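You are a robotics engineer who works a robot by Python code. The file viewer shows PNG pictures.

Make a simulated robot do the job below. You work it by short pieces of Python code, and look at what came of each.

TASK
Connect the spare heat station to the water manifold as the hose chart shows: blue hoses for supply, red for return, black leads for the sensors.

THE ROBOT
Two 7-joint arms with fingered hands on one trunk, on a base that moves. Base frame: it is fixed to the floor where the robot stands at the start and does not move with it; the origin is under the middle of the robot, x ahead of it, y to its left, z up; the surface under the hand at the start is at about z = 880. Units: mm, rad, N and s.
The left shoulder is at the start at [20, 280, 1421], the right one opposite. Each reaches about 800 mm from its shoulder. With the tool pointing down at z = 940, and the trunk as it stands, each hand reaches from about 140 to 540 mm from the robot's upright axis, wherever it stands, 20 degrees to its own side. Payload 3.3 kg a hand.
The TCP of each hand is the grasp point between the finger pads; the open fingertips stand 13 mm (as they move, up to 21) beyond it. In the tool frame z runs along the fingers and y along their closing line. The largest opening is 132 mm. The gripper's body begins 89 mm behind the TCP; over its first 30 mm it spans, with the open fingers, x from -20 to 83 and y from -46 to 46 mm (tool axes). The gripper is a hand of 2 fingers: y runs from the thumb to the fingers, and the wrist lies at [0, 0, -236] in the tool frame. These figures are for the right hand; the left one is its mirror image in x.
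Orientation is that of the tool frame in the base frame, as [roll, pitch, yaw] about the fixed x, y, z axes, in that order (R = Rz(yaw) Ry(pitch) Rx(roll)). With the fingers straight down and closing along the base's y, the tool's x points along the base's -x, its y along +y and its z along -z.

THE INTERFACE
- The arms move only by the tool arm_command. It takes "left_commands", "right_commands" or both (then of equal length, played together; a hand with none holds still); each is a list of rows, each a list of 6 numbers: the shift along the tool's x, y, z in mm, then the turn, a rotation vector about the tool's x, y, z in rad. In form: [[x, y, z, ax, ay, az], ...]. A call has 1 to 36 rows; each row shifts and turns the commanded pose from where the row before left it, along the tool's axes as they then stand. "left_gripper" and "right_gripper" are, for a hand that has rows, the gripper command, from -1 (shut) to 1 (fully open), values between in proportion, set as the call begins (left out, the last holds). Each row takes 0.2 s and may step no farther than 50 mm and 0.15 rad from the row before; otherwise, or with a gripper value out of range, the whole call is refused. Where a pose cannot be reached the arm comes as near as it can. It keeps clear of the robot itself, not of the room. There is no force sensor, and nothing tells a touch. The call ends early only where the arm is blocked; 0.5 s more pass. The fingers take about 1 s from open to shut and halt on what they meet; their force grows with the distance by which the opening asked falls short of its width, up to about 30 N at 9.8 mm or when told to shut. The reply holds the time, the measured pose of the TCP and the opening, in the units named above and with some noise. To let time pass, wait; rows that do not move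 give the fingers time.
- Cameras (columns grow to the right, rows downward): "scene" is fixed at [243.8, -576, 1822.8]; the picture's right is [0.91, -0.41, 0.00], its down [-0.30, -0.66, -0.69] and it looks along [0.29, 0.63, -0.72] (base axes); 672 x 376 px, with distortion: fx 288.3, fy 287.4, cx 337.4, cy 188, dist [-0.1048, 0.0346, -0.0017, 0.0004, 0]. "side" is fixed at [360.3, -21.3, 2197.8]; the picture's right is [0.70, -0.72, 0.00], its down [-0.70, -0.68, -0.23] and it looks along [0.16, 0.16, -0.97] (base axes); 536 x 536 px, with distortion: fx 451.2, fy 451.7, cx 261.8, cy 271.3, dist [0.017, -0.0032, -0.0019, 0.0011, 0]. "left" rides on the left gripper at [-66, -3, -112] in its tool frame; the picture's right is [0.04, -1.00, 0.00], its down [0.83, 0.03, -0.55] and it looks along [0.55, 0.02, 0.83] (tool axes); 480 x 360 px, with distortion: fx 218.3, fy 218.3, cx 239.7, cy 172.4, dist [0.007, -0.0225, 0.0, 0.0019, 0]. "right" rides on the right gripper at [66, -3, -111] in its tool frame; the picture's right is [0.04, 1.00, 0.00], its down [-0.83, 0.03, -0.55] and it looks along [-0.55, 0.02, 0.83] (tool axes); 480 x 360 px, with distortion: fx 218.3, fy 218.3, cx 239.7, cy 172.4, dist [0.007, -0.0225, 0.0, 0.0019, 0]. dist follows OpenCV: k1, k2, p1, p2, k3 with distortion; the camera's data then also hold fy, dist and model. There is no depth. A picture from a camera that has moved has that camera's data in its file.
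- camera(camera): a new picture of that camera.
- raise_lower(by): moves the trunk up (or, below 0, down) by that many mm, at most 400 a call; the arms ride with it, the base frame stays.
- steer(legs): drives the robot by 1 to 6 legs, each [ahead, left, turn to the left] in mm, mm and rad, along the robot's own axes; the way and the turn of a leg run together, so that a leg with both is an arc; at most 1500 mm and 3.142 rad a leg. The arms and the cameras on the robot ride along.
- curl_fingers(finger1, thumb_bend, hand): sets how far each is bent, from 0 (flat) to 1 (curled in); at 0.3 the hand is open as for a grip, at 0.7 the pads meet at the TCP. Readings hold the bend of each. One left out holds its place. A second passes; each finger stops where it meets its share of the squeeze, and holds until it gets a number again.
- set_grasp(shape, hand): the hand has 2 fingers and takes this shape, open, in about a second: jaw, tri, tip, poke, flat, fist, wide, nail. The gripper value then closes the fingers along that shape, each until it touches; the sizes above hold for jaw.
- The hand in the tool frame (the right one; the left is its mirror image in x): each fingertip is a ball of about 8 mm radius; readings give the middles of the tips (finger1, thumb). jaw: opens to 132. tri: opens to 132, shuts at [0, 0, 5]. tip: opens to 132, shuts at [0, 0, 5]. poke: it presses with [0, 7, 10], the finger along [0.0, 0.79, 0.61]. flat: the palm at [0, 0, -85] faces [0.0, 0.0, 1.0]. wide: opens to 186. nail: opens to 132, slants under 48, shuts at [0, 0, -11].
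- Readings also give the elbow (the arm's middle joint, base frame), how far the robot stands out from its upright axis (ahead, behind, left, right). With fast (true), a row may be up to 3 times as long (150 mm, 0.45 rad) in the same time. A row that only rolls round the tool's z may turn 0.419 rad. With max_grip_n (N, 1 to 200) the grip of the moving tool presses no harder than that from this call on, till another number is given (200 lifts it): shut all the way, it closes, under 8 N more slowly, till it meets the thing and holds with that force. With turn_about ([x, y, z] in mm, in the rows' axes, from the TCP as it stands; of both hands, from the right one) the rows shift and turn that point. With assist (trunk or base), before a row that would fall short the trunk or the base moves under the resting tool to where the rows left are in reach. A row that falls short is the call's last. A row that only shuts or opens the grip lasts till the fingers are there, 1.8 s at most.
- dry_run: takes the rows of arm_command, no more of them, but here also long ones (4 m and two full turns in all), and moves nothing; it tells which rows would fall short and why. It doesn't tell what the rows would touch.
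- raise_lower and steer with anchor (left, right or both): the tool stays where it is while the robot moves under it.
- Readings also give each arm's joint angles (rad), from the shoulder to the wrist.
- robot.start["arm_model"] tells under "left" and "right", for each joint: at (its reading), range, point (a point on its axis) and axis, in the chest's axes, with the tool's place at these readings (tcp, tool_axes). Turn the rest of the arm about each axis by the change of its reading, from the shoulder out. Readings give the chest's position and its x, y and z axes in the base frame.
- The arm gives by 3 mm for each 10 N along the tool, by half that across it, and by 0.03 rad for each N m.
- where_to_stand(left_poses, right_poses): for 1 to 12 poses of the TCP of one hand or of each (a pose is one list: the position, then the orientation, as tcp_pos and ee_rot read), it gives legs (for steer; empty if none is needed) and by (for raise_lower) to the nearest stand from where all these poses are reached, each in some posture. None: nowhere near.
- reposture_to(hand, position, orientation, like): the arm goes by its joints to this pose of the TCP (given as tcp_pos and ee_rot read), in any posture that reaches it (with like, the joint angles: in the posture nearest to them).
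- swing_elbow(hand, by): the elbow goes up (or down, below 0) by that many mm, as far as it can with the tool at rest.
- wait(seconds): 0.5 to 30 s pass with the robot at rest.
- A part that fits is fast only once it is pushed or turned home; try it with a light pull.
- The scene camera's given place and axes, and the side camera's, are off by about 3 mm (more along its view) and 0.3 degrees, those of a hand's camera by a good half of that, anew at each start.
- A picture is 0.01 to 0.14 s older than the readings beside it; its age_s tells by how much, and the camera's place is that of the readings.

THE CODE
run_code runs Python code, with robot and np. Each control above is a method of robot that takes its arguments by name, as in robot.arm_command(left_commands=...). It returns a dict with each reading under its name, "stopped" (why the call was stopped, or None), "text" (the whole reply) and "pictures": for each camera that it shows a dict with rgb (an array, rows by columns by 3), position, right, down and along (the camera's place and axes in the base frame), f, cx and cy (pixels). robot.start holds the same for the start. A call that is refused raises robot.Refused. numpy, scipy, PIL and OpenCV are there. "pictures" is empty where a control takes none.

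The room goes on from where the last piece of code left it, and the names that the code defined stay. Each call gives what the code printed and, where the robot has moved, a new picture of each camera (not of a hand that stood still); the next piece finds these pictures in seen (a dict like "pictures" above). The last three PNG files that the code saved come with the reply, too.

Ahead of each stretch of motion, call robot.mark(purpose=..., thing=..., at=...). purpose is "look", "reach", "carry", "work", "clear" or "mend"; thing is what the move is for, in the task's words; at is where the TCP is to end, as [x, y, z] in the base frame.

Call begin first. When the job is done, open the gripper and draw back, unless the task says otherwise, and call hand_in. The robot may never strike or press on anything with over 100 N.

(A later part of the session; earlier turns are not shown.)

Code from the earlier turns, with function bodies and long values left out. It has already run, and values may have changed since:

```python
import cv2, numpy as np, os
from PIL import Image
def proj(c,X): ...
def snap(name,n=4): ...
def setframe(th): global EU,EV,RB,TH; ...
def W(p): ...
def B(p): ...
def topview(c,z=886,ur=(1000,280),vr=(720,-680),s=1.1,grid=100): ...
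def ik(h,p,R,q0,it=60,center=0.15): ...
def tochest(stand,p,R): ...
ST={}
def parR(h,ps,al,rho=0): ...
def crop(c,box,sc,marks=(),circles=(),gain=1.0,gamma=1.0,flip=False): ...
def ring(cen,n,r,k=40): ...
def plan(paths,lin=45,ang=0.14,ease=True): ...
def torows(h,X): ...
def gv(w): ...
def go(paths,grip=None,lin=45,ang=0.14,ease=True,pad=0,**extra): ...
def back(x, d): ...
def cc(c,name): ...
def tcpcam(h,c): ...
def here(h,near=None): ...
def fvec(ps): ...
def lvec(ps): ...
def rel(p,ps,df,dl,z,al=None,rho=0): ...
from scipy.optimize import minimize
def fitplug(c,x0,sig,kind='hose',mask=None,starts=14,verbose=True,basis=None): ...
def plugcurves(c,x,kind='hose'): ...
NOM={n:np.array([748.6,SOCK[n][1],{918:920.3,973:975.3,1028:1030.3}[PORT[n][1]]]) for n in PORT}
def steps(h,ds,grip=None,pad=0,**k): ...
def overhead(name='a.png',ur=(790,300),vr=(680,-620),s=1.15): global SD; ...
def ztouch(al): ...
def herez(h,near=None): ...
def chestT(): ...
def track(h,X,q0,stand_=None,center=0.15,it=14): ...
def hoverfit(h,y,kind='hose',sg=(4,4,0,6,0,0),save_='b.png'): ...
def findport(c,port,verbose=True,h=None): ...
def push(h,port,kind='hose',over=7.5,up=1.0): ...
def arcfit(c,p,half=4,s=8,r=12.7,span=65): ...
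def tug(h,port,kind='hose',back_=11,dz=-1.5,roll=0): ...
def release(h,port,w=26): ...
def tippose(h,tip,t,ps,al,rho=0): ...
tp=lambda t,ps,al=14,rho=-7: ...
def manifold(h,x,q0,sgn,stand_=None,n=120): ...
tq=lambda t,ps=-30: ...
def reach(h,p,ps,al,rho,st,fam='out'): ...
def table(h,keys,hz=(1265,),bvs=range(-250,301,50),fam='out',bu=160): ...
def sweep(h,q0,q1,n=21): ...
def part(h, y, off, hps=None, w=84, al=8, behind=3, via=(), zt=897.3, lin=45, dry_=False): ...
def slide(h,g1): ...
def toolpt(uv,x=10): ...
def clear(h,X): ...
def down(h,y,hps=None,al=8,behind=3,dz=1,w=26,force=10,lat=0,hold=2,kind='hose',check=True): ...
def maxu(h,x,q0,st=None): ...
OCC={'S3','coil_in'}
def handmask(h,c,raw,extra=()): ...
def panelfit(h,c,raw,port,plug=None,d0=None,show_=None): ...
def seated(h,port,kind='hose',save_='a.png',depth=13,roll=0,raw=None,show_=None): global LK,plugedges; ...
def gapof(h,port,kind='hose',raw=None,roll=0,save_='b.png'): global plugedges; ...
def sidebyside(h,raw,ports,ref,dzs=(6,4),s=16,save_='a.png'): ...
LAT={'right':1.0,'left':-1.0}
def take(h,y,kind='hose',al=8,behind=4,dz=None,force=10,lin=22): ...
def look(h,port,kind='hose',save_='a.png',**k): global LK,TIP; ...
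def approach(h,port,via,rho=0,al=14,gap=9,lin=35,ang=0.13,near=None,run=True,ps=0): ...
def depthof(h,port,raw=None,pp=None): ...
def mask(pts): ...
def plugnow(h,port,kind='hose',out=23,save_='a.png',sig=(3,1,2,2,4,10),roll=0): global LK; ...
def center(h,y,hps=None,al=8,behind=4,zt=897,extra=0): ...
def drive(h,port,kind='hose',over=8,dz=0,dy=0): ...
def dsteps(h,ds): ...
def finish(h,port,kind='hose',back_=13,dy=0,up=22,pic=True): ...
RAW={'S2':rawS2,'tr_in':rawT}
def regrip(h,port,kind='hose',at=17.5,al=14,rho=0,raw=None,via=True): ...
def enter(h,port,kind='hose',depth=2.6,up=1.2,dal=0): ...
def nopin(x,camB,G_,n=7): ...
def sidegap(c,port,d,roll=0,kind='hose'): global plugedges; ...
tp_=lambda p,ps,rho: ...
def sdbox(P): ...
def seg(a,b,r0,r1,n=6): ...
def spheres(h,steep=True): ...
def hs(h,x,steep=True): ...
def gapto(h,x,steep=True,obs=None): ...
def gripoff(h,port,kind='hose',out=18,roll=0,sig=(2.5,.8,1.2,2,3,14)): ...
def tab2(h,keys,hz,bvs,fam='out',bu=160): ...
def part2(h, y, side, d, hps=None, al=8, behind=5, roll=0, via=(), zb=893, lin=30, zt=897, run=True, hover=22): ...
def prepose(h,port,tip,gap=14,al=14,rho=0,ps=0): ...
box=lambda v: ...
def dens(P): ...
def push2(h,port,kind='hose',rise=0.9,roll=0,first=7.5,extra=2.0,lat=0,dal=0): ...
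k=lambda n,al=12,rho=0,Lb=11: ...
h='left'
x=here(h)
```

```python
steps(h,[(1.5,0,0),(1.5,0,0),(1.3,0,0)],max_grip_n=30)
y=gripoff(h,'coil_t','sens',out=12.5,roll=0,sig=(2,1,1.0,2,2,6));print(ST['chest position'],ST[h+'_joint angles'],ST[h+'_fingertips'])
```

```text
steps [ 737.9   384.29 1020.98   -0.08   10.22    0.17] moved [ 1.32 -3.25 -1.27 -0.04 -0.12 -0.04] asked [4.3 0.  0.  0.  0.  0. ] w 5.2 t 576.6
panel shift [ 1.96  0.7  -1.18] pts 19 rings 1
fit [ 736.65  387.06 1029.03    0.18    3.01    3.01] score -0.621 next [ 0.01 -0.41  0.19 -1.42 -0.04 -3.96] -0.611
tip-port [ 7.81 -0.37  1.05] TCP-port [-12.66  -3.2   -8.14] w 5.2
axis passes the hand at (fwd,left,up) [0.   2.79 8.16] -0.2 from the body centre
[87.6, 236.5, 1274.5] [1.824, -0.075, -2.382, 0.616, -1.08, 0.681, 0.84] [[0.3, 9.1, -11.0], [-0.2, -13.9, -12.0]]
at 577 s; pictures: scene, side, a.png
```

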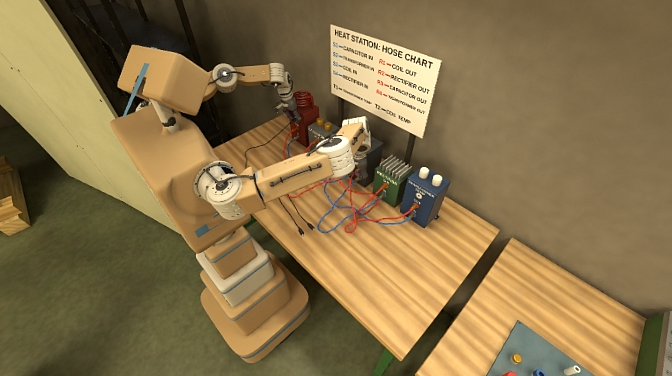

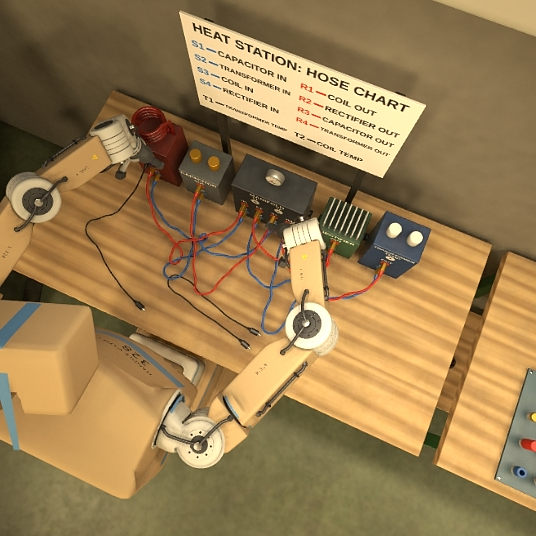

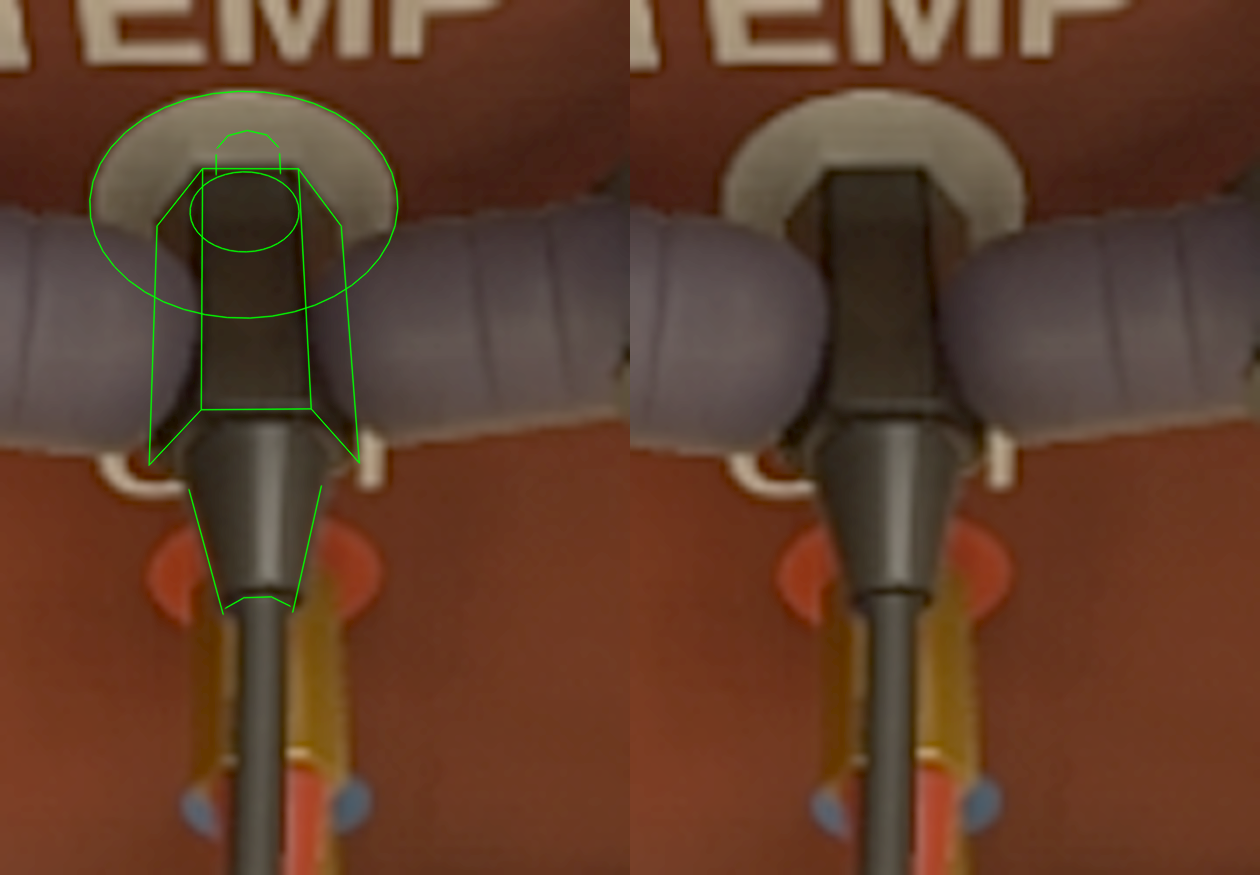

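```python
raw=snap('left',24);c=cc(raw,'left')
def ringfit(c,p0,angs,r=12.7):
    im=cv2.GaussianBlur(c['rgb'].astype(np.float32)[...,1],(0,0),0.5);t=np.radians(angs);N=np.c_[0*t,np.sin(t),np.cos(t)]
    def samp(X): q=proj(c,W(X)).astype(np.float32)[None];return cv2.remap(im,q[...,0],q[...,1],cv2.INTER_CUBIC)[0]
    def sc(p): return -np.mean(samp(p+(r-.35)*N)-samp(p+(r+.35)*N))
    best=min((minimize(sc,p0+dd,method='Nelder-Mead',options=dict(initial_simplex=np.vstack([p0+dd,p0+dd+.4*np.eye(3)]),xatol=.01)) for dd in(np.zeros(3),np.array([1,0,-1.]),np.array([-1,0,1.]))),key=lambda r:r.fun)
    return best.x
pp=ringfit(c,LK['pp'],np.linspace(-92,92,50));print(pp-NOM['coil_t'])
m=handmask(h,c,raw)
for r0 in (0,4):
    cv=sidegap(c,'coil_t',pp-NOM['coil_t'],roll=r0,kind='sens')
bx=(215,120,275,210)
Image.fromarray(np.hstack([crop(c,bx,10,[],cv,gamma=0.5,flip=True),crop(c,bx,10,gamma=0.42,flip=True)])).save('a.png')
```

```text
[ 4.54  0.76 -3.18]
coil_t gap 1.9 [-0.72  1.71  1.88]
coil_t gap 1.7 [-0.32  1.65  1.03]
at 577 s; pictures: a.png
```

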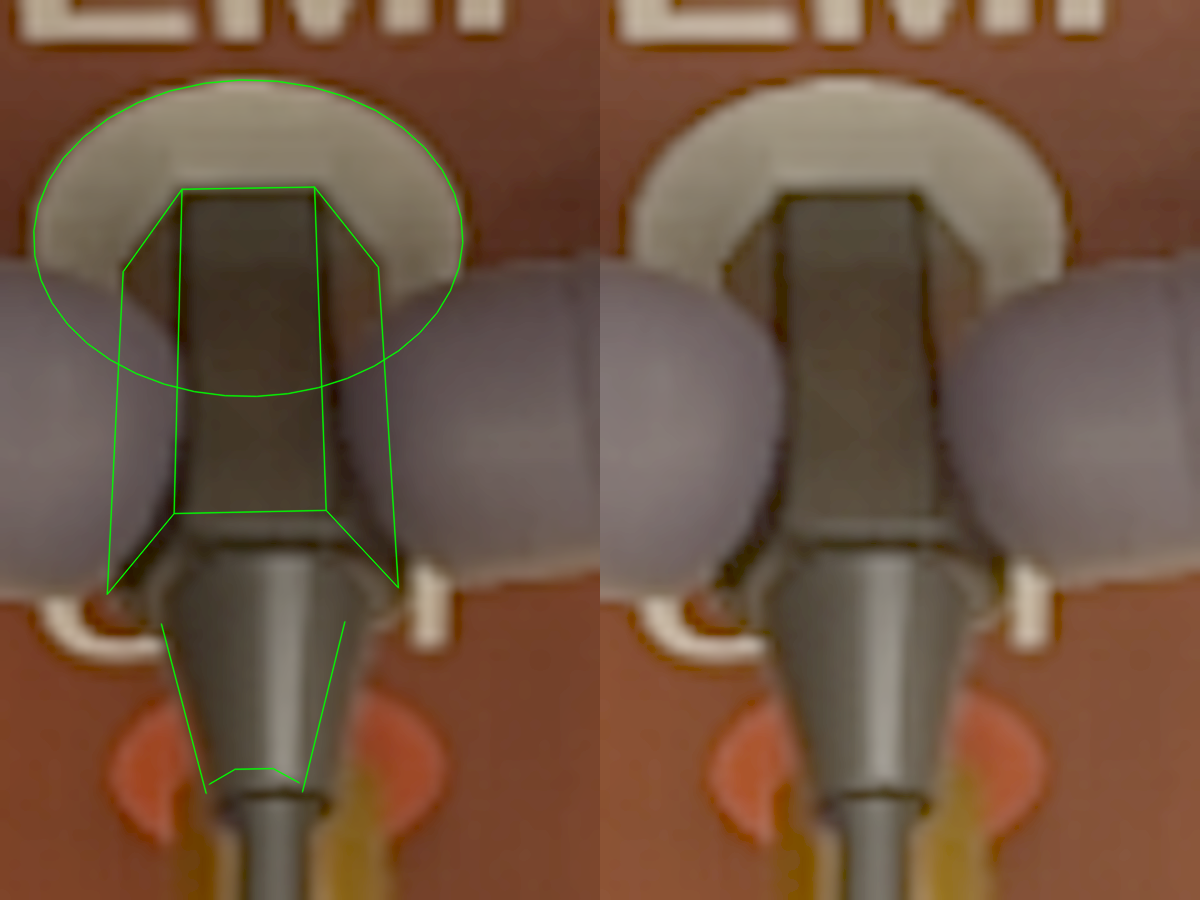

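```python
def gapnow(h,port,roll=0,save_='a.png',angs=(-92,92),bx=(215,120,275,210),kind='sens'):
    raw=snap(h,16);c=cc(raw,h);p0=panelfit(h,c,raw,port,(NOM[port]-[0,0,1],NOM[port]-[55,0,3],8))
    pp=ringfit(c,p0,np.linspace(*angs,50));print('ring',pp-NOM[port],'TCP-port',B(tcpcam(h,raw)[0])-pp)
    cv=sidegap(c,port,pp-NOM[port],roll=roll,kind=kind)
    Image.fromarray(np.hstack([crop(c,bx,10,[],cv,gamma=0.5,flip=True),crop(c,bx,10,gamma=0.45,flip=True)])).save(save_);print(ST['chest position'],ST[h+'_grip_width'],ST[h+'_fingertips']);return pp
steps(h,[(-2.5,0,0.8),(-0.5,0,1.7),(1.5,0,0),(1.2,0,0)],max_grip_n=30)
pp=gapnow(h,'coil_t')
```

```text
steps [ 738.52  387.35 1022.39    0.02   10.16    0.22] moved [ 0.62  3.06  1.41  0.1  -0.06  0.05] asked [-0.3  0.   2.5  0.   0.   0. ] w 5.3 t 577.7
panel shift [ 1.8   3.85 -1.21] pts 17 rings 1
ring [ 4.9   3.86 -3.68] TCP-port [-14.99  -3.31  -4.23]
coil_t gap 0.6 [-0.74  0.75  0.11]
[88.0, 236.4, 1274.6] 5.3 [[0.3, 9.1, -11.0], [0.1, -15.6, -12.5]]
at 578 s; pictures: scene, side, a.png
```

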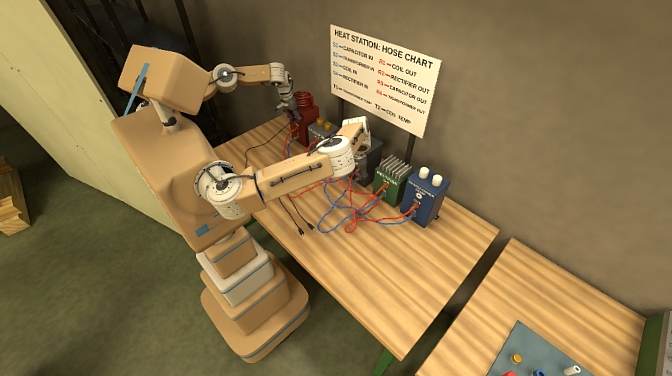

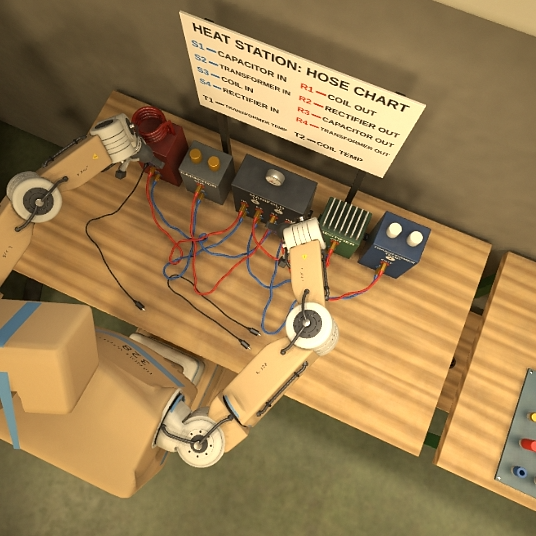

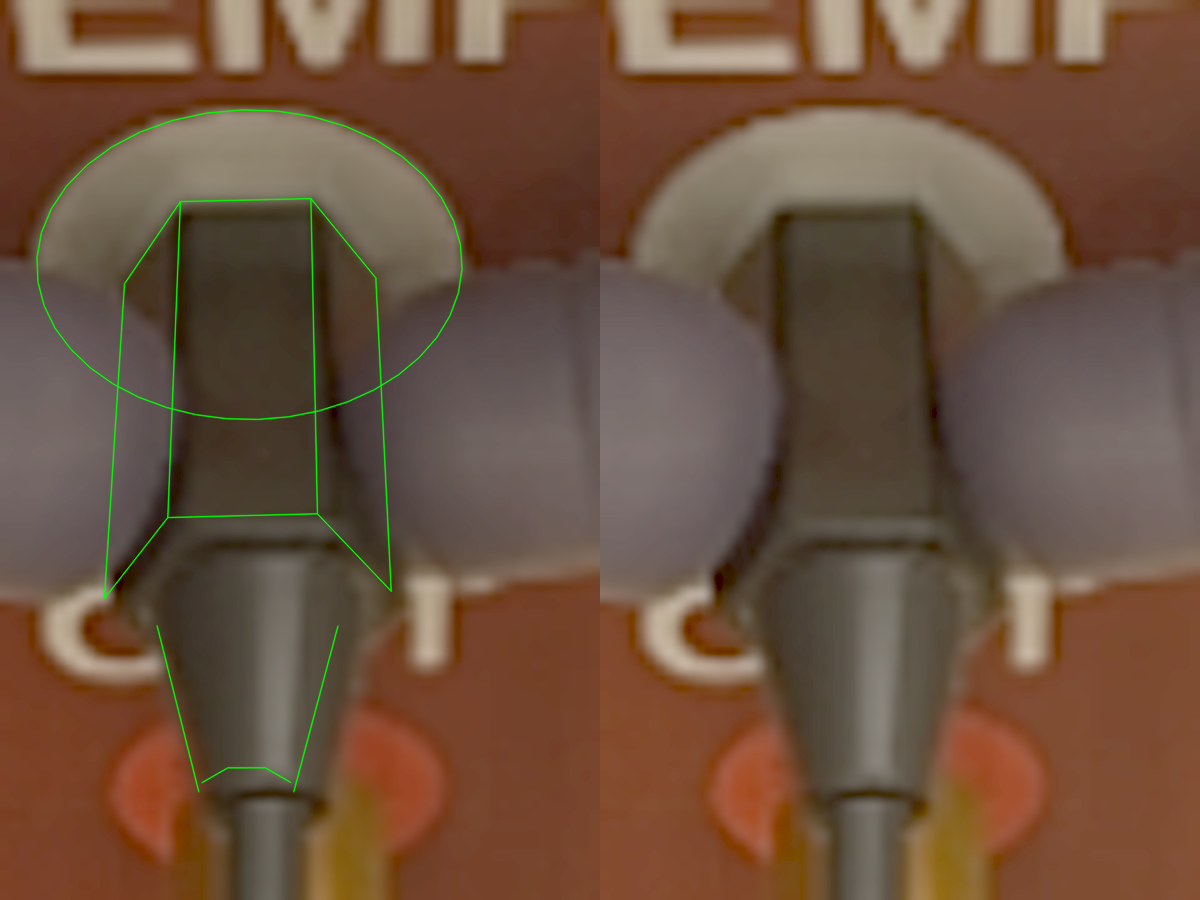

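```python
steps(h,[(-2.0,0.7,0.5),(0,0.6,0.5),(1.2,0,0),(1.2,0,0)],max_grip_n=30)
pp=gapnow(h,'coil_t')
```

```text
steps [ 738.27  386.   1024.52   -0.2    10.11    0.02] moved [-0.25 -1.35  2.13 -0.22 -0.05 -0.19] asked [0.4 1.3 1.  0.  0.  0. ] w 5.4 t 578.8
panel shift [1.91 2.28 0.54] pts 16 rings 1
ring [ 3.6   2.21 -0.82] TCP-port [-13.94  -3.01  -4.96]
coil_t gap 0.9 [ 0.72  0.95 -3.18]
[88.3, 236.7, 1274.5] 5.4 [[0.3, 11.0, -10.1], [0.1, -15.6, -12.5]]
at 579 s; pictures: scene, side, a.png
```

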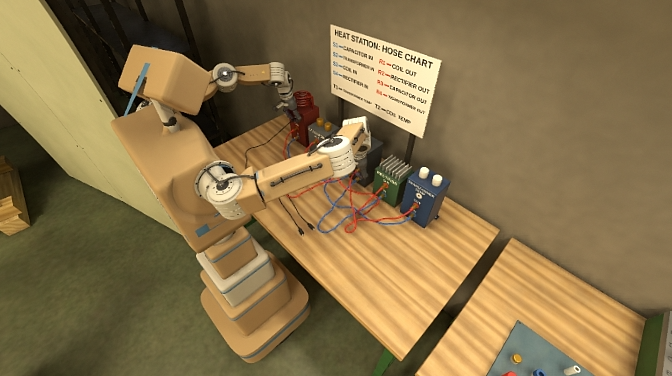

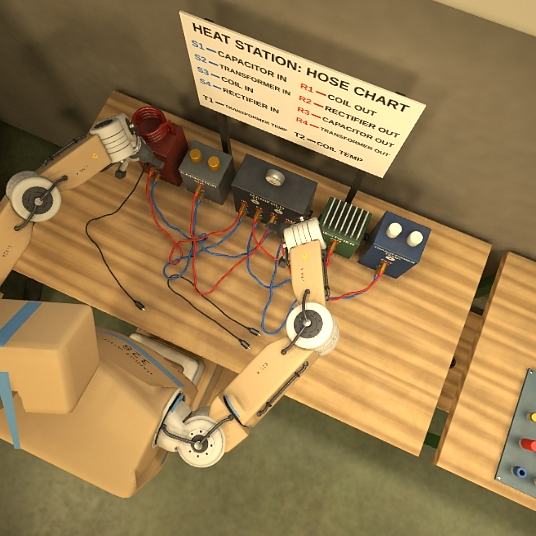

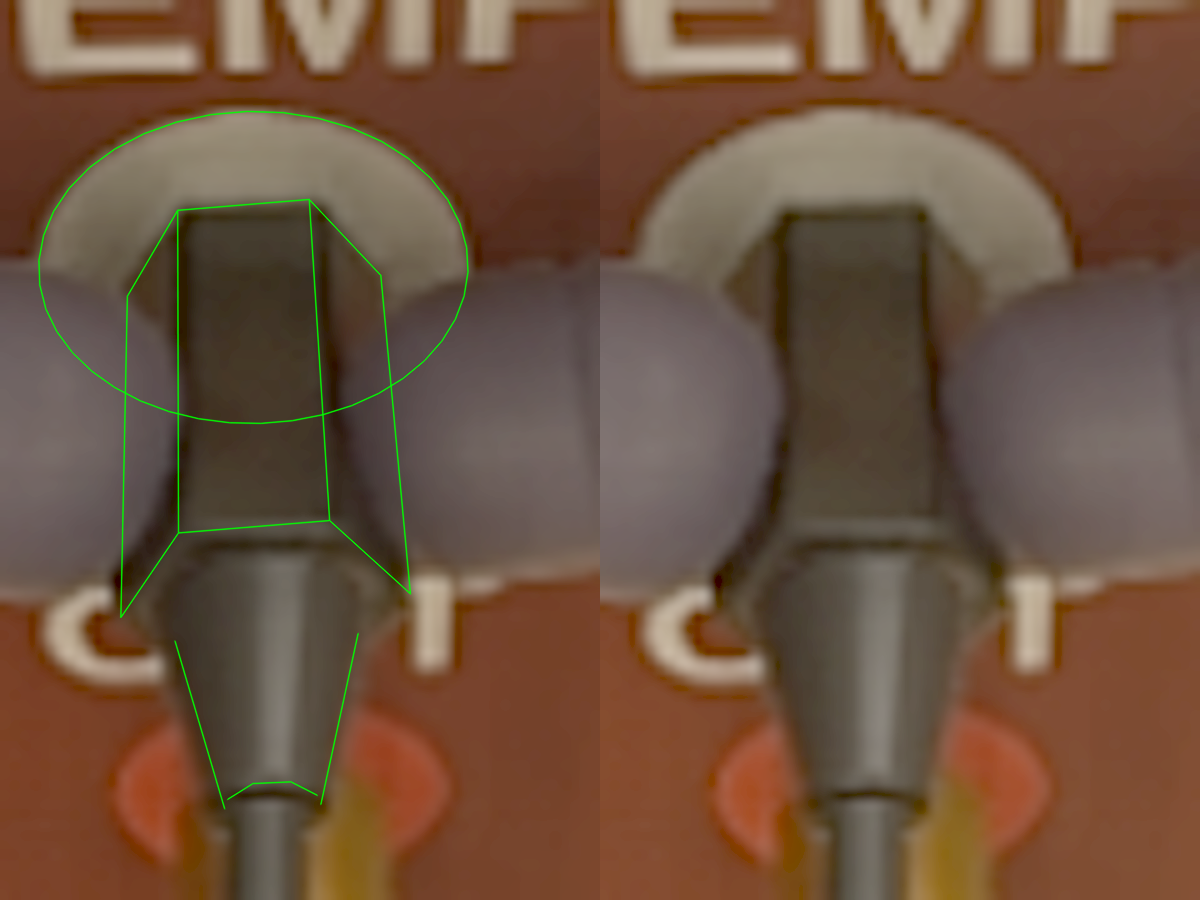

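```python
def finishs(h,port,back_=12,dz=-2.5,dy=0,up=22,save_='a.png'):
    OCC.add(port)
    robot.mark(purpose='work',thing='light pull on the plug in '+port,at=W(here(h)[:3]-[4,0,0]).tolist())
    steps(h,[(-back_/3,0,dz/2),(-back_/3,0,dz/2),(-back_/3,0,0)],max_grip_n=5)
    gapnow(h,port,save_='b.png')
def letgo(h,port,dy=0,up=22):
    robot.mark(purpose='clear',thing='plug in '+port,at=W(here(h)[:3]+[-24,dy,up]).tolist())
    steps(h,[(0,0,0),(-4,dy*.35,up*.33),(-10,dy*.4,up*.4),(-10,dy*.25,up*.27)],grip=gv(26))
    RAW[port]=raw=snap(h,16);c=cc(raw,h);p0=panelfit(h,c,raw,port,(NOM[port]-[0,0,1],NOM[port]-[55,0,3],8))
    pp=ringfit(c,p0,np.linspace(-115,115,60));print('ring',pp-NOM[port]);cv=sidegap(c,port,pp-NOM[port],roll=0,kind='sens')
    u,v=proj(c,W(pp)).astype(int);bx=(u-30,v-62,u+30,v+22)
    Image.fromarray(np.hstack([crop(c,bx,10,[],cv,gamma=0.5,flip=True),crop(c,bx,10,gamma=0.45,flip=True)])).save('a.png')
finishs(h,'coil_t',back_=13,dz=-3)
```

```text
steps [ 737.21  385.7  1023.41   -0.32   11.11    0.12] moved [-1.05 -0.3  -1.11 -0.12  1.    0.1 ] asked [-13.   0.  -3.   0.   0.   0.] w 6.7 t 579.8
panel shift [ 2.25  2.11 -0.54] pts 18 rings 1
ring [ 4.47  2.13 -2.24] TCP-port [-15.85  -3.23  -4.64]
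coil_t gap 1.3 [-0.84  1.09 -0.5 ]
[94.1, 237.8, 1275.0] 6.7 [[0.3, 11.0, -10.1], [0.0, -14.9, -10.8]]
at 580 s; pictures: scene, side, b.png
```

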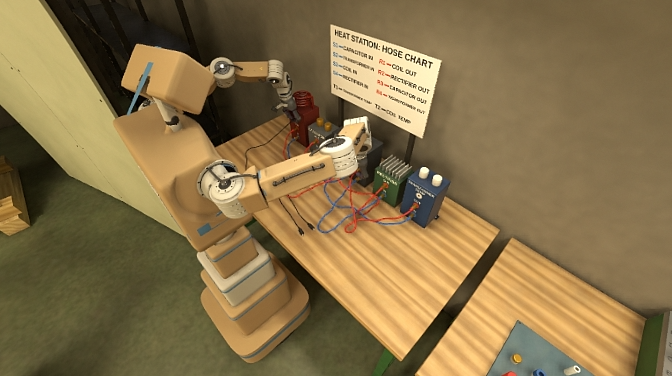

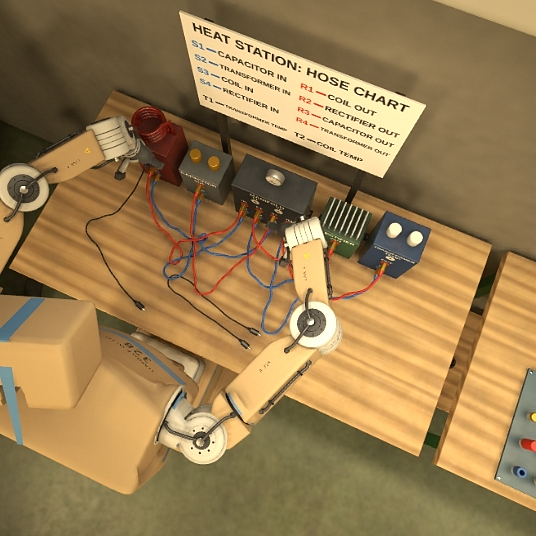

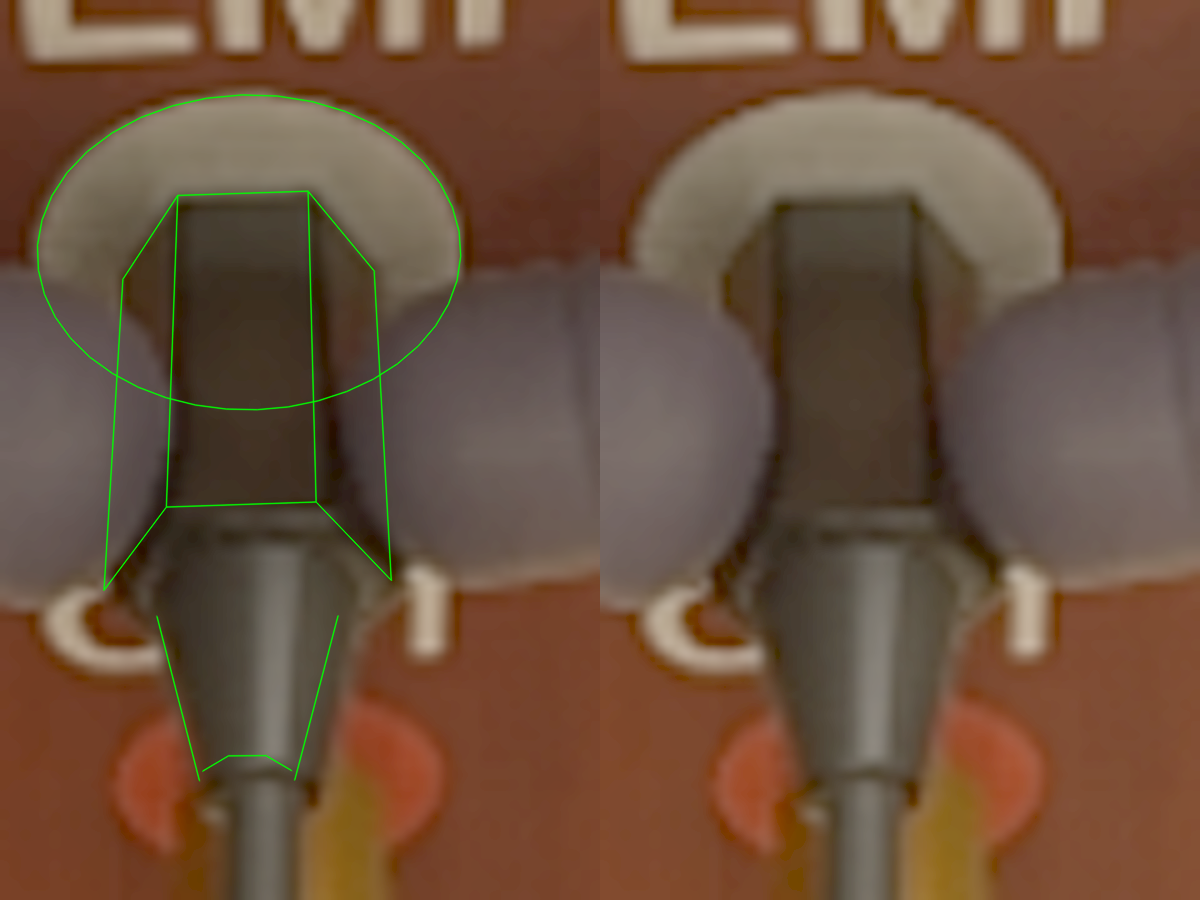

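```python
letgo(h,'coil_t')
overhead('b.png')
```

```text
steps [ 710.43  386.96 1045.45   -0.25   11.01    0.26] moved [-26.78   1.25  22.04   0.07  -0.1    0.14] asked [-24.   0.  22.   0.   0.   0.] w 23.4 t 582.0
panel shift [ 3.45  2.07 -0.53] pts 33 rings 1
ring [ 4.61  2.09 -1.53]
coil_t gap 1.7 [0.15 1.19 5.74]
at 582 s; pictures: scene, left, side, a.png, b.png
```

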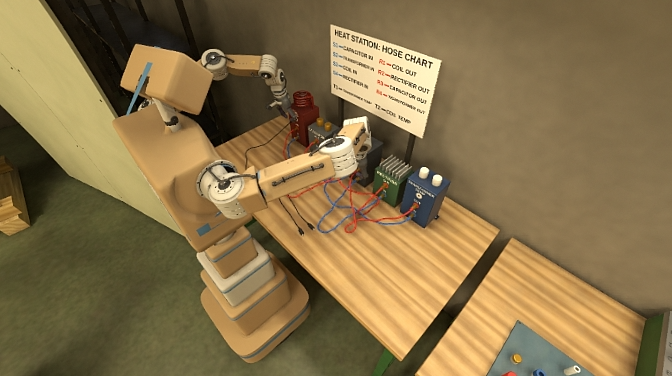

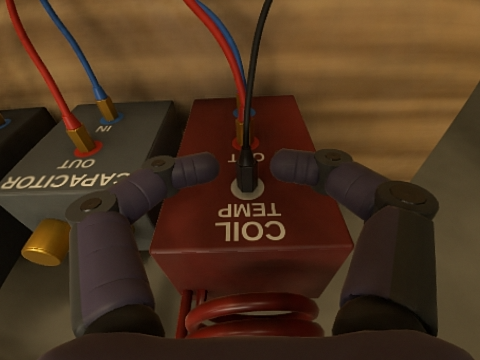

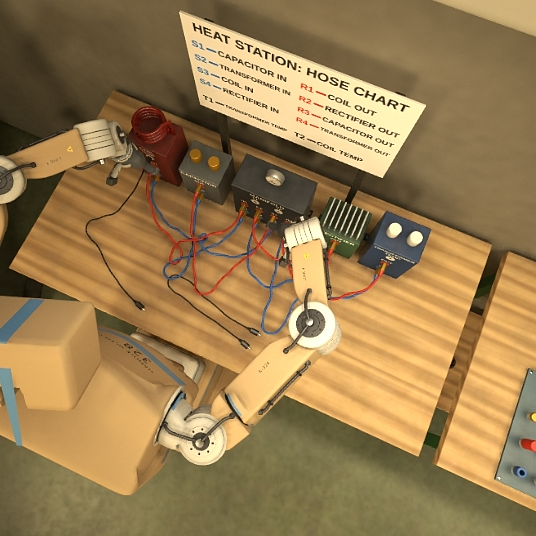

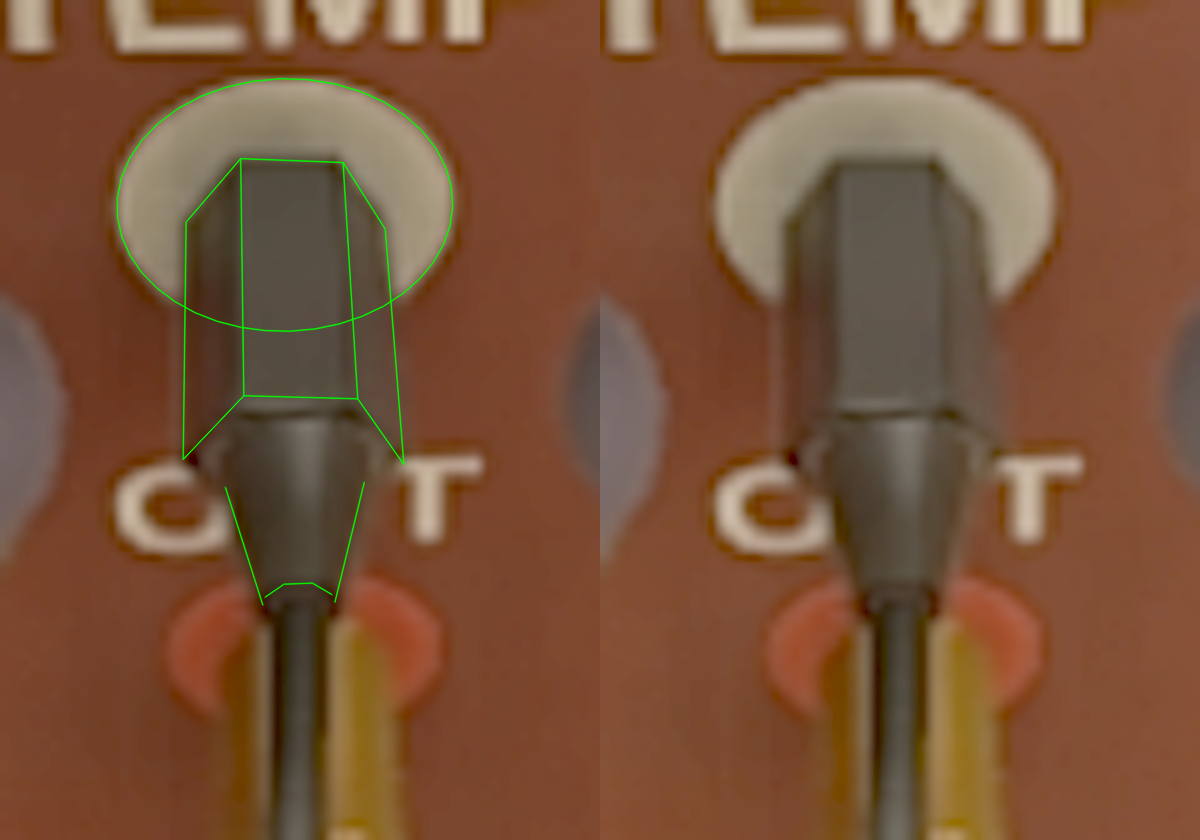

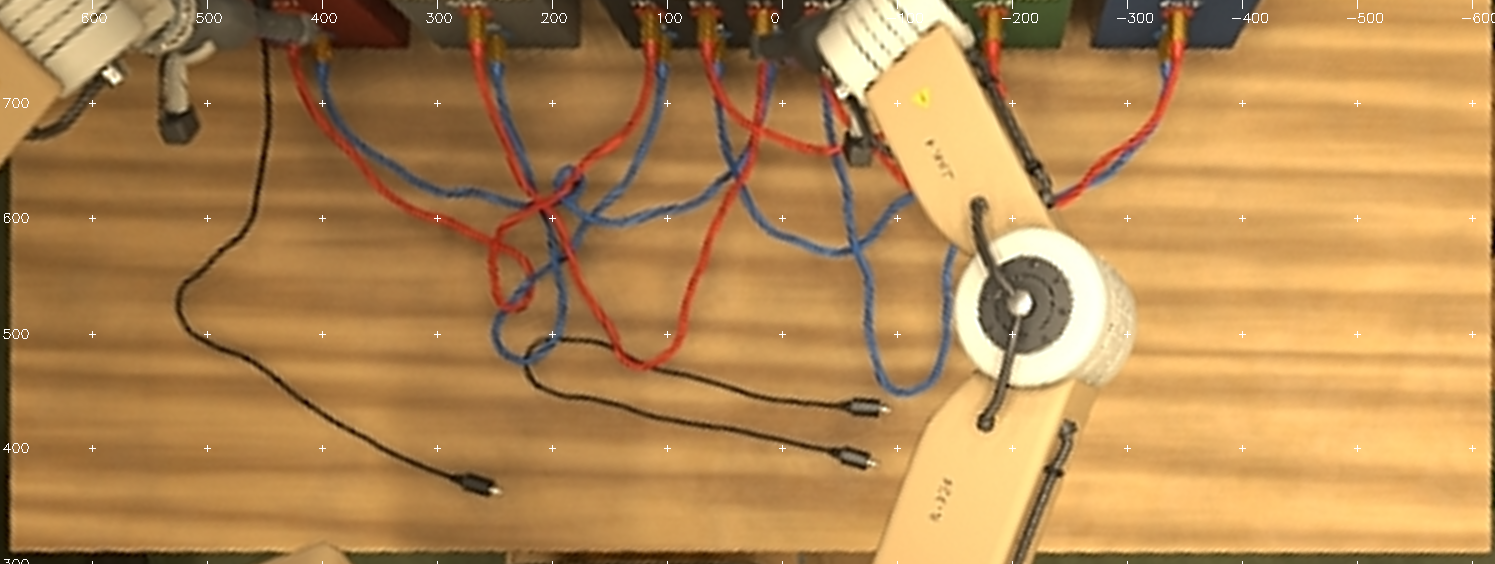

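```python
ims=[]
for n,hh,rl in (('R4','right',14),('coil_out','left',0),('cap_out','left',0),('tr_out','right',0),('R1','left',-15),('rect_out','right',0)):
    raw=RAW[n];c=cc(raw,hh);pp=panelfit(hh,c,raw,n,(NOM[n]-[0,0,1],NOM[n]-[55,0,3],8))
    cv=sidegap(c,n,pp-NOM[n],roll=rl,kind='hose');u,v=proj(c,W(pp)).astype(int);bx=(u-24,v-50,u+24,v+20)
    if n in('coil_out','tr_out'): ims.append(crop(c,bx,10,[],cv,gamma=0.5,flip=True))
raw=RAW['coil_t'];c=cc(raw,'left');pp=NOM['coil_t']+[4.6,2.1,-1.5];u,v=proj(c,W(pp)).astype(int)
ims.append(crop(c,(u-24,v-50,u+24,v+20),10,[],plugcurves(c,np.r_[pp-[11.75,0,0],0,0,0],'sens')+[ring(W(pp),EU,12.7)],gamma=0.5,flip=True))
Image.fromarray(np.hstack(ims)).save('a.png')
```

```text
panel shift [ 0.46  1.59 -1.63] pts 132 rings 6
R4 gap 0.2 [ 0.99  0.47 16.76]
panel shift [ 2.86  2.47 -0.83] pts 65 rings 2
coil_out gap 0.3 [ 0.16 -0.24 -0.38]
panel shift [1.9  1.67 0.57] pts 32 rings 1
cap_out gap 0.5 [ 0.19  1.26 -1.37]
panel shift [ 1.43 -0.7  -1.42] pts 80 rings 2
tr_out gap 1.1 [ 0.11  1.94 -2.68]
panel shift [ 3.87 -0.14 -1.68] pts 142 rings 6
R1 gap 0.3 [ -0.08   0.01 -14.47]
panel shift [ 0.06 -0.27 -0.21] pts 31 rings 1
rect_out gap 0.3 [-1.27  0.39  1.65]
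at 582 s; pictures: a.png
```

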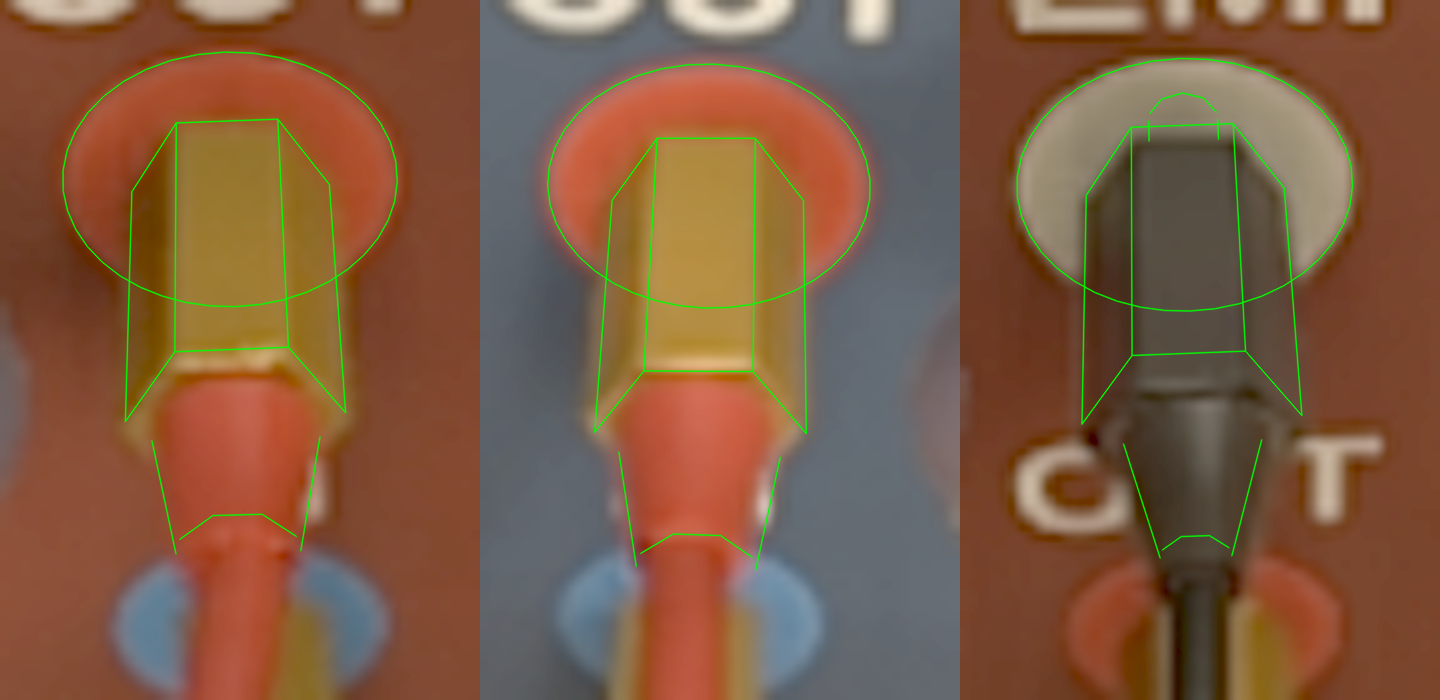

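```python
SD=cc(snap('side',8),'side')
yKb=fitplug(SD,[368,268,886.8,-107,0,0],(4,4,0,8,0,0),'sens')
y1a=fitplug(SD,[436,-70,886.8,-91,0,0],(4,4,0,8,0,0),'sens')
y1b=fitplug(SD,[391,-63,886.8,-103,0,0],(4,4,0,8,0,0),'sens')
tab2('left',{'K2b':(np.r_[yKb[:2],878],yKb[3],10,0)},(1274,),(193,220,250))
for b in(235,245,250,255):
  for ps in(-91,-86):
    for al,du,rho in((10,0,0),(10,26,5)):
        q,e,mg=reach('right',np.array([436+du,-65,878.+du]),ps,al,rho,(159,b,1274,0));print(b,ps,du,q.round(2),round(e,1),round(mg,2))
print(herez('right',0),herez('left',0))
```

```text
fit [ 368.01  263.47  886.8  -107.03    0.      0.  ] score -0.838 next [0.01 0.02 0.   0.02 0.   0.  ] -0.838
fit [435.4  -72.98 886.8  -95.25   0.     0.  ] score -0.866 next [0.01 0.04 0.   0.02 0.   0.  ] -0.866
fit [ 391.64  -62.96  886.8  -105.87    0.      0.  ] score -0.862 next [-0.02 -0.05  0.   -0.2   0.    0.  ] -0.862
left out chest 1274         193        220        250
K2b                  0.35/2.16  0.35/2.09  0.34/1.99
235 -91 0 [ 1.54  0.62 -2.01  2.16 -1.38 -0.27  3.  ] 39.7 0.0
235 -91 26 [ 1.64  0.62 -2.02  2.2  -1.38 -0.28  3.  ] 51.5 0.0
235 -86 0 [ 1.57  0.61 -2.06  2.18 -1.34 -0.29  3.  ] 19.6 0.0
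235 -86 26 [ 1.66  0.62 -2.06  2.22 -1.35 -0.29  3.  ] 28.3 0.0
245 -91 0 [ 1.55  0.66 -2.03  2.17 -1.36 -0.28  3.  ] 29.5 0.0
245 -91 26 [ 1.65  0.66 -2.04  2.21 -1.37 -0.28  3.  ] 41.0 0.0
245 -86 0 [ 1.58  0.64 -2.08  2.19 -1.33 -0.29  3.  ] 9.1 0.0
245 -86 26 [ 1.67  0.65 -2.08  2.23 -1.33 -0.3   3.  ] 17.3 0.0
250 -91 0 [ 1.56  0.67 -2.04  2.17 -1.36 -0.28  3.  ] 24.2 0.0
250 -91 26 [ 1.65  0.67 -2.04  2.21 -1.37 -0.29  3.  ] 35.5 0.0
250 -86 0 [ 1.59  0.66 -2.09  2.19 -1.32 -0.3   3.  ] 3.6 0.0
250 -86 26 [ 1.68  0.67 -2.08  2.23 -1.33 -0.3   3.  ] 11.6 0.0
255 -91 0 [ 1.56  0.69 -2.05  2.17 -1.35 -0.28  3.  ] 18.7 0.0
255 -91 26 [ 1.66  0.69 -2.05  2.21 -1.36 -0.29  3.  ] 29.8 0.0
255 -86 0 [ 1.59  0.68 -2.09  2.19 -1.32 -0.3   3.  ] 0.0 0.01
255 -86 26 [ 1.68  0.69 -2.09  2.23 -1.32 -0.31  3.  ] 5.7 0.0
[705.91 -44.45 990.89  -0.    10.98  16.73] [ 710.43  386.96 1045.33   -0.25   11.01    0.26]
at 582 s; pictures: none, as the robot has not moved
```

```python
st=(158.3,193.4,1274,0)
for ps in(254,265):
  for p in([391.6,-58,878.],[366,-51,902.],[400,-60,1000.]):
    P,R=tochest(st,W(np.array(p)),parR('right',ps,8,0));q,e,mg=ik('right',P,R,np.array([1.5,0.5,-2.0,2.2,-1.2,-0.3,-2.7]),45);print(ps,p,q.round(2),round(e,1),round(mg,2))
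Image.fromarray(topview(SD,886,(560,320),(280,-260),2.6)).save('a.png')
```

```text
254 [391.6, -58, 878.0] [ 1.62  0.41 -2.16  2.29 -1.22 -0.25 -2.61] 0.0 0.22
254 [366, -51, 902.0] [ 1.7   0.34 -2.16  2.44 -1.22 -0.23 -2.42] 0.0 0.07
254 [400, -60, 1000.0] [ 2.07  0.48 -2.04  2.49 -1.2   0.18 -2.52] 0.0 0.03
265 [391.6, -58, 878.0] [ 1.63  0.39 -2.18  2.31 -1.22 -0.29 -2.76] 0.0 0.2
265 [366, -51, 902.0] [ 1.7   0.31 -2.17  2.46 -1.22 -0.26 -2.56] 0.0 0.05
265 [400, -60, 1000.0] [ 2.07  0.46 -2.04  2.51 -1.21  0.15 -2.68] 0.0 0.0
at 582 s; pictures: a.png
```

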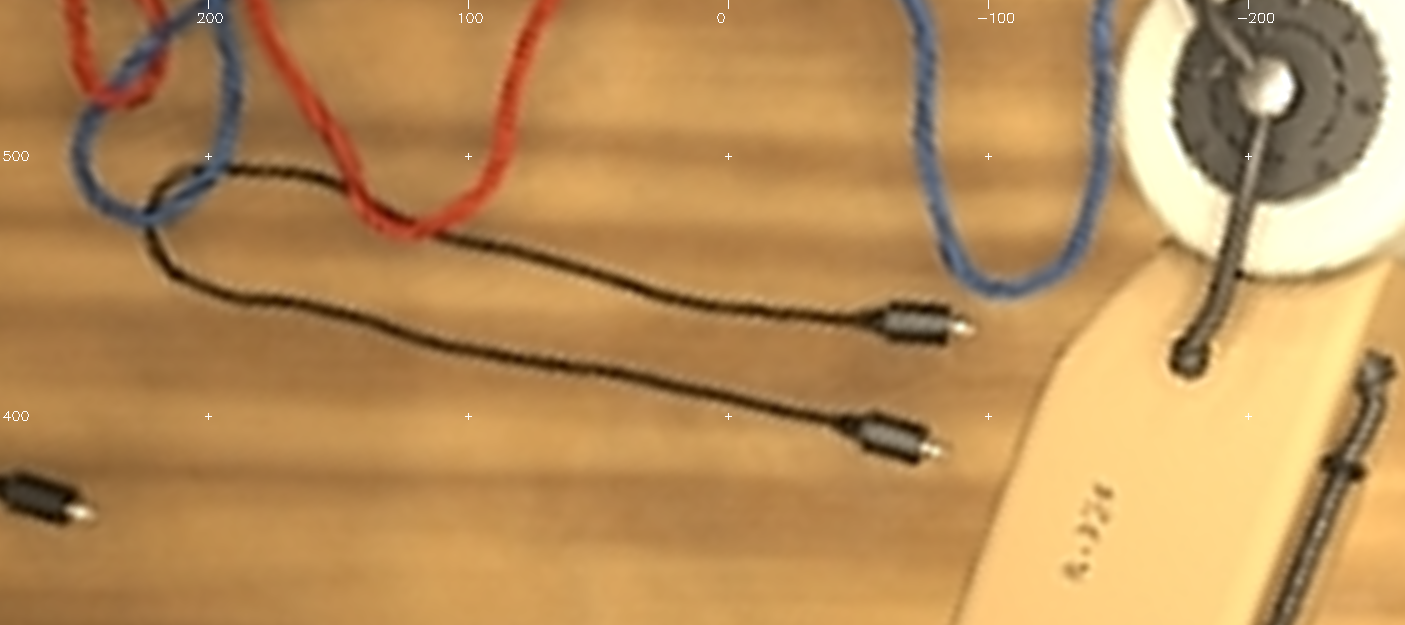

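```python
# knuckle position from the right camera at opening 26: dark pin of the joint
raw=RAW['R4'];c=cc(raw,'right');p,R=tcpcam('right',raw)
for uv in((160,156),(322,162)):
    for xt in(8,10):
        from scipy.optimize import least_squares
        s=least_squares(lambda a:proj(c,p+R@np.array([xt,a[0],a[1]]))-uv,[0,-20.]).x;print(uv,xt,s)
```

```text
(160, 156) 8 [-41.07 -14.34]
(160, 156) 10 [-39.7 -17.8]
(322, 162) 8 [ 42.63 -14.58]
(322, 162) 10 [ 41.04 -18.03]
at 582 s; pictures: none, as the robot has not moved
```

```python
y1b[3]=y1b[3]%360;y1a[3]=y1a[3]%360
al=10;a=np.radians(al)
gL=rel(yKb[:2],yKb[3],12*np.sin(a)-5,LAT['left'],ztouch(al),al);hvL=back(gL,48)
pL=[herez('left',0),np.array([640,372,1066,-15,11,0.]),np.array([470,300,1005,-72,10,0.]),hvL]
side=1;t=[0,50.5*side,5.3];hps=y1b[3]
tip=np.r_[y1b[:2],0]+side*23*lvec(hps)-5*fvec(hps);tip[2]=893
k0=tippose('right',tip,t,hps,al,-side*5);k1=rel(y1b[:2],hps,-5*np.sin(a)-5,LAT['right'],897,al)
pR=[herez('right',0),np.array([635,-50,1025,35,10,8.]),np.array([520,-55,1010,130,10,0.]),np.array([425,-55,965,218,10,-3.]),k0+[6,0,28,0,0,0]]
print(k0,k1)
pl=plan({'left':pL,'right':pR},30,0.22);print(len(pl['right']))
tr=track('right',np.vstack([pl['right'],k0,k1]),ST['right_joint angles'])
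for x,(e,mg,q) in list(zip(np.vstack([pl['right'],k0,k1]),tr))[::2]: print(x.round(0),round(e,1),round(mg,2),q.round(2))
r=robot.dry_run(left_commands=torows('left',np.vstack([pl['left'],hvL,hvL])),right_commands=torows('right',np.vstack([pl['right'],k0,k1])));print(r['text'][:600])
```

```text
[367.43 -49.92 902.6  254.13  10.    -5.  ] [394.21 -57.59 897.   254.13  10.     0.  ]
23
[706. -44. 991.  -0.  11.  17.] 0.0 0.44 [ 1.74  0.47 -1.93  1.11 -1.02  0.35  0.78]
[ 670.  -47. 1006.   19.   11.   13.] 0.0 0.35 [ 1.81  0.5  -1.94  1.22 -1.12  0.39  0.49]
[ 631.  -50. 1016.   43.   10.    8.] 0.0 0.3 [ 1.88  0.53 -1.98  1.39 -1.16  0.42  0.16]
[ 596.  -52. 1019.   67.   10.    5.] 0.0 0.29 [ 1.93  0.57 -2.01  1.54 -1.18  0.43 -0.17]
[ 566.  -53. 1016.   92.   10.    3.] 0.0 0.28 [ 1.96  0.6  -2.02  1.66 -1.18  0.42 -0.52]
[ 537.  -54. 1010.  116.   10.    1.] 0.0 0.28 [ 1.97  0.62 -2.03  1.78 -1.19  0.41 -0.87]
[ 509.  -55. 1002.  141.   10.   -0.] 0.0 0.27 [ 1.97  0.63 -2.04  1.88 -1.2   0.39 -1.22]
[482. -55. 992. 165.  10.  -1.] 0.0 0.27 [ 1.96  0.62 -2.05  1.98 -1.2   0.35 -1.56]
[455. -55. 979. 190.  10.  -2.] 0.0 0.26 [ 1.94  0.58 -2.06  2.08 -1.2   0.3  -1.87]
[426. -54. 963. 214.  10.  -3.] 0.0 0.27 [ 1.91  0.54 -2.07  2.2  -1.2   0.22 -2.15]
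[395. -52. 944. 239.  10.  -4.] 0.0 0.2 [ 1.86  0.46 -2.09  2.32 -1.2   0.1  -2.4 ]
[373. -50. 931. 254.  10.  -5.] 0.0 0.13 [ 1.81  0.38 -2.11  2.39 -1.2   0.01 -2.53]
[394. -58. 897. 254.  10.   0.] 0.0 0.2 [ 1.72  0.36 -2.17  2.31 -1.22 -0.16 -2.56]
every row is in reach
left fingertips at the last pose, as now bent (base frame): [[231.0, 383.0, 936.0], [274.0, 386.0, 936.0]]
right fingertips at the last pose, as now bent (base frame): [[411.0, 85.0, 907.0], [369.0, 82.0, 907.0]]
at 582 s; pictures: scene, side
```

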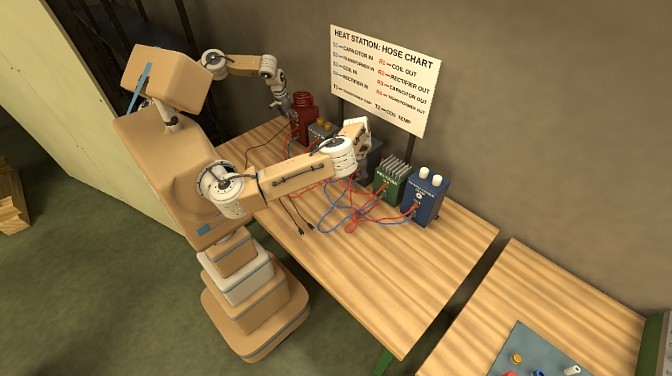

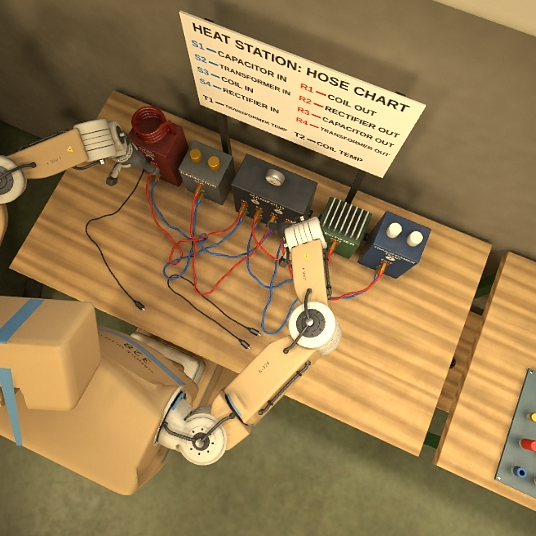

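```python
pR[1]=np.array([642,-50,1034,28,10,9.])
robot.mark(purpose='reach',thing='black leads: free plug of the COIL TEMP lead (left), plug for TRANSFORMER TEMP (right)',at=W(k1[:3]).tolist())
go({'left':pL,'right':pR},grip={'right':gv(84)},lin=30,ang=0.22,fast=True)
yL=hoverfit('left',yKb,'sens',save_='a.png');yR=hoverfit('right',y1b,'sens',save_='b.png');yA=hoverfit('right',y1a,'sens',save_='c.png')
```

```text
left 22 rows -> [ 368.86  272.64  924.7  -106.81    9.97   -0.15] err [-1.49 -1.88  0.15  0.22 -0.03 -0.15] w 23.9 q [ 1.75  0.11 -2.01  2.3  -0.97 -0.19  0.24]
right 22 rows -> [372.95 -49.37 928.6  254.13   9.6   -4.89] err [-0.48  0.55 -2.   -0.01 -0.4   0.11] w 84.3 q [ 1.89  0.34 -2.22  2.41 -1.07 -0.01 -2.52]
fit [ 370.95  265.02  886.8  -107.87    0.      0.  ] score -0.772 next [ 0.01 -0.    0.   -0.01  0.    0.  ] -0.772
fit [389.74 -63.79 886.8  252.61   0.     0.  ] score -0.782 next [0.17 0.55 0.   2.48 0.   0.  ] -0.767
fit [434.4  -71.22 886.8  268.29   0.     0.  ] score -0.594 next [-0.01 -0.02  0.   -0.02  0.    0.  ] -0.594
at 587 s; pictures: scene, right, left, side, a.png, b.png, c.png
```

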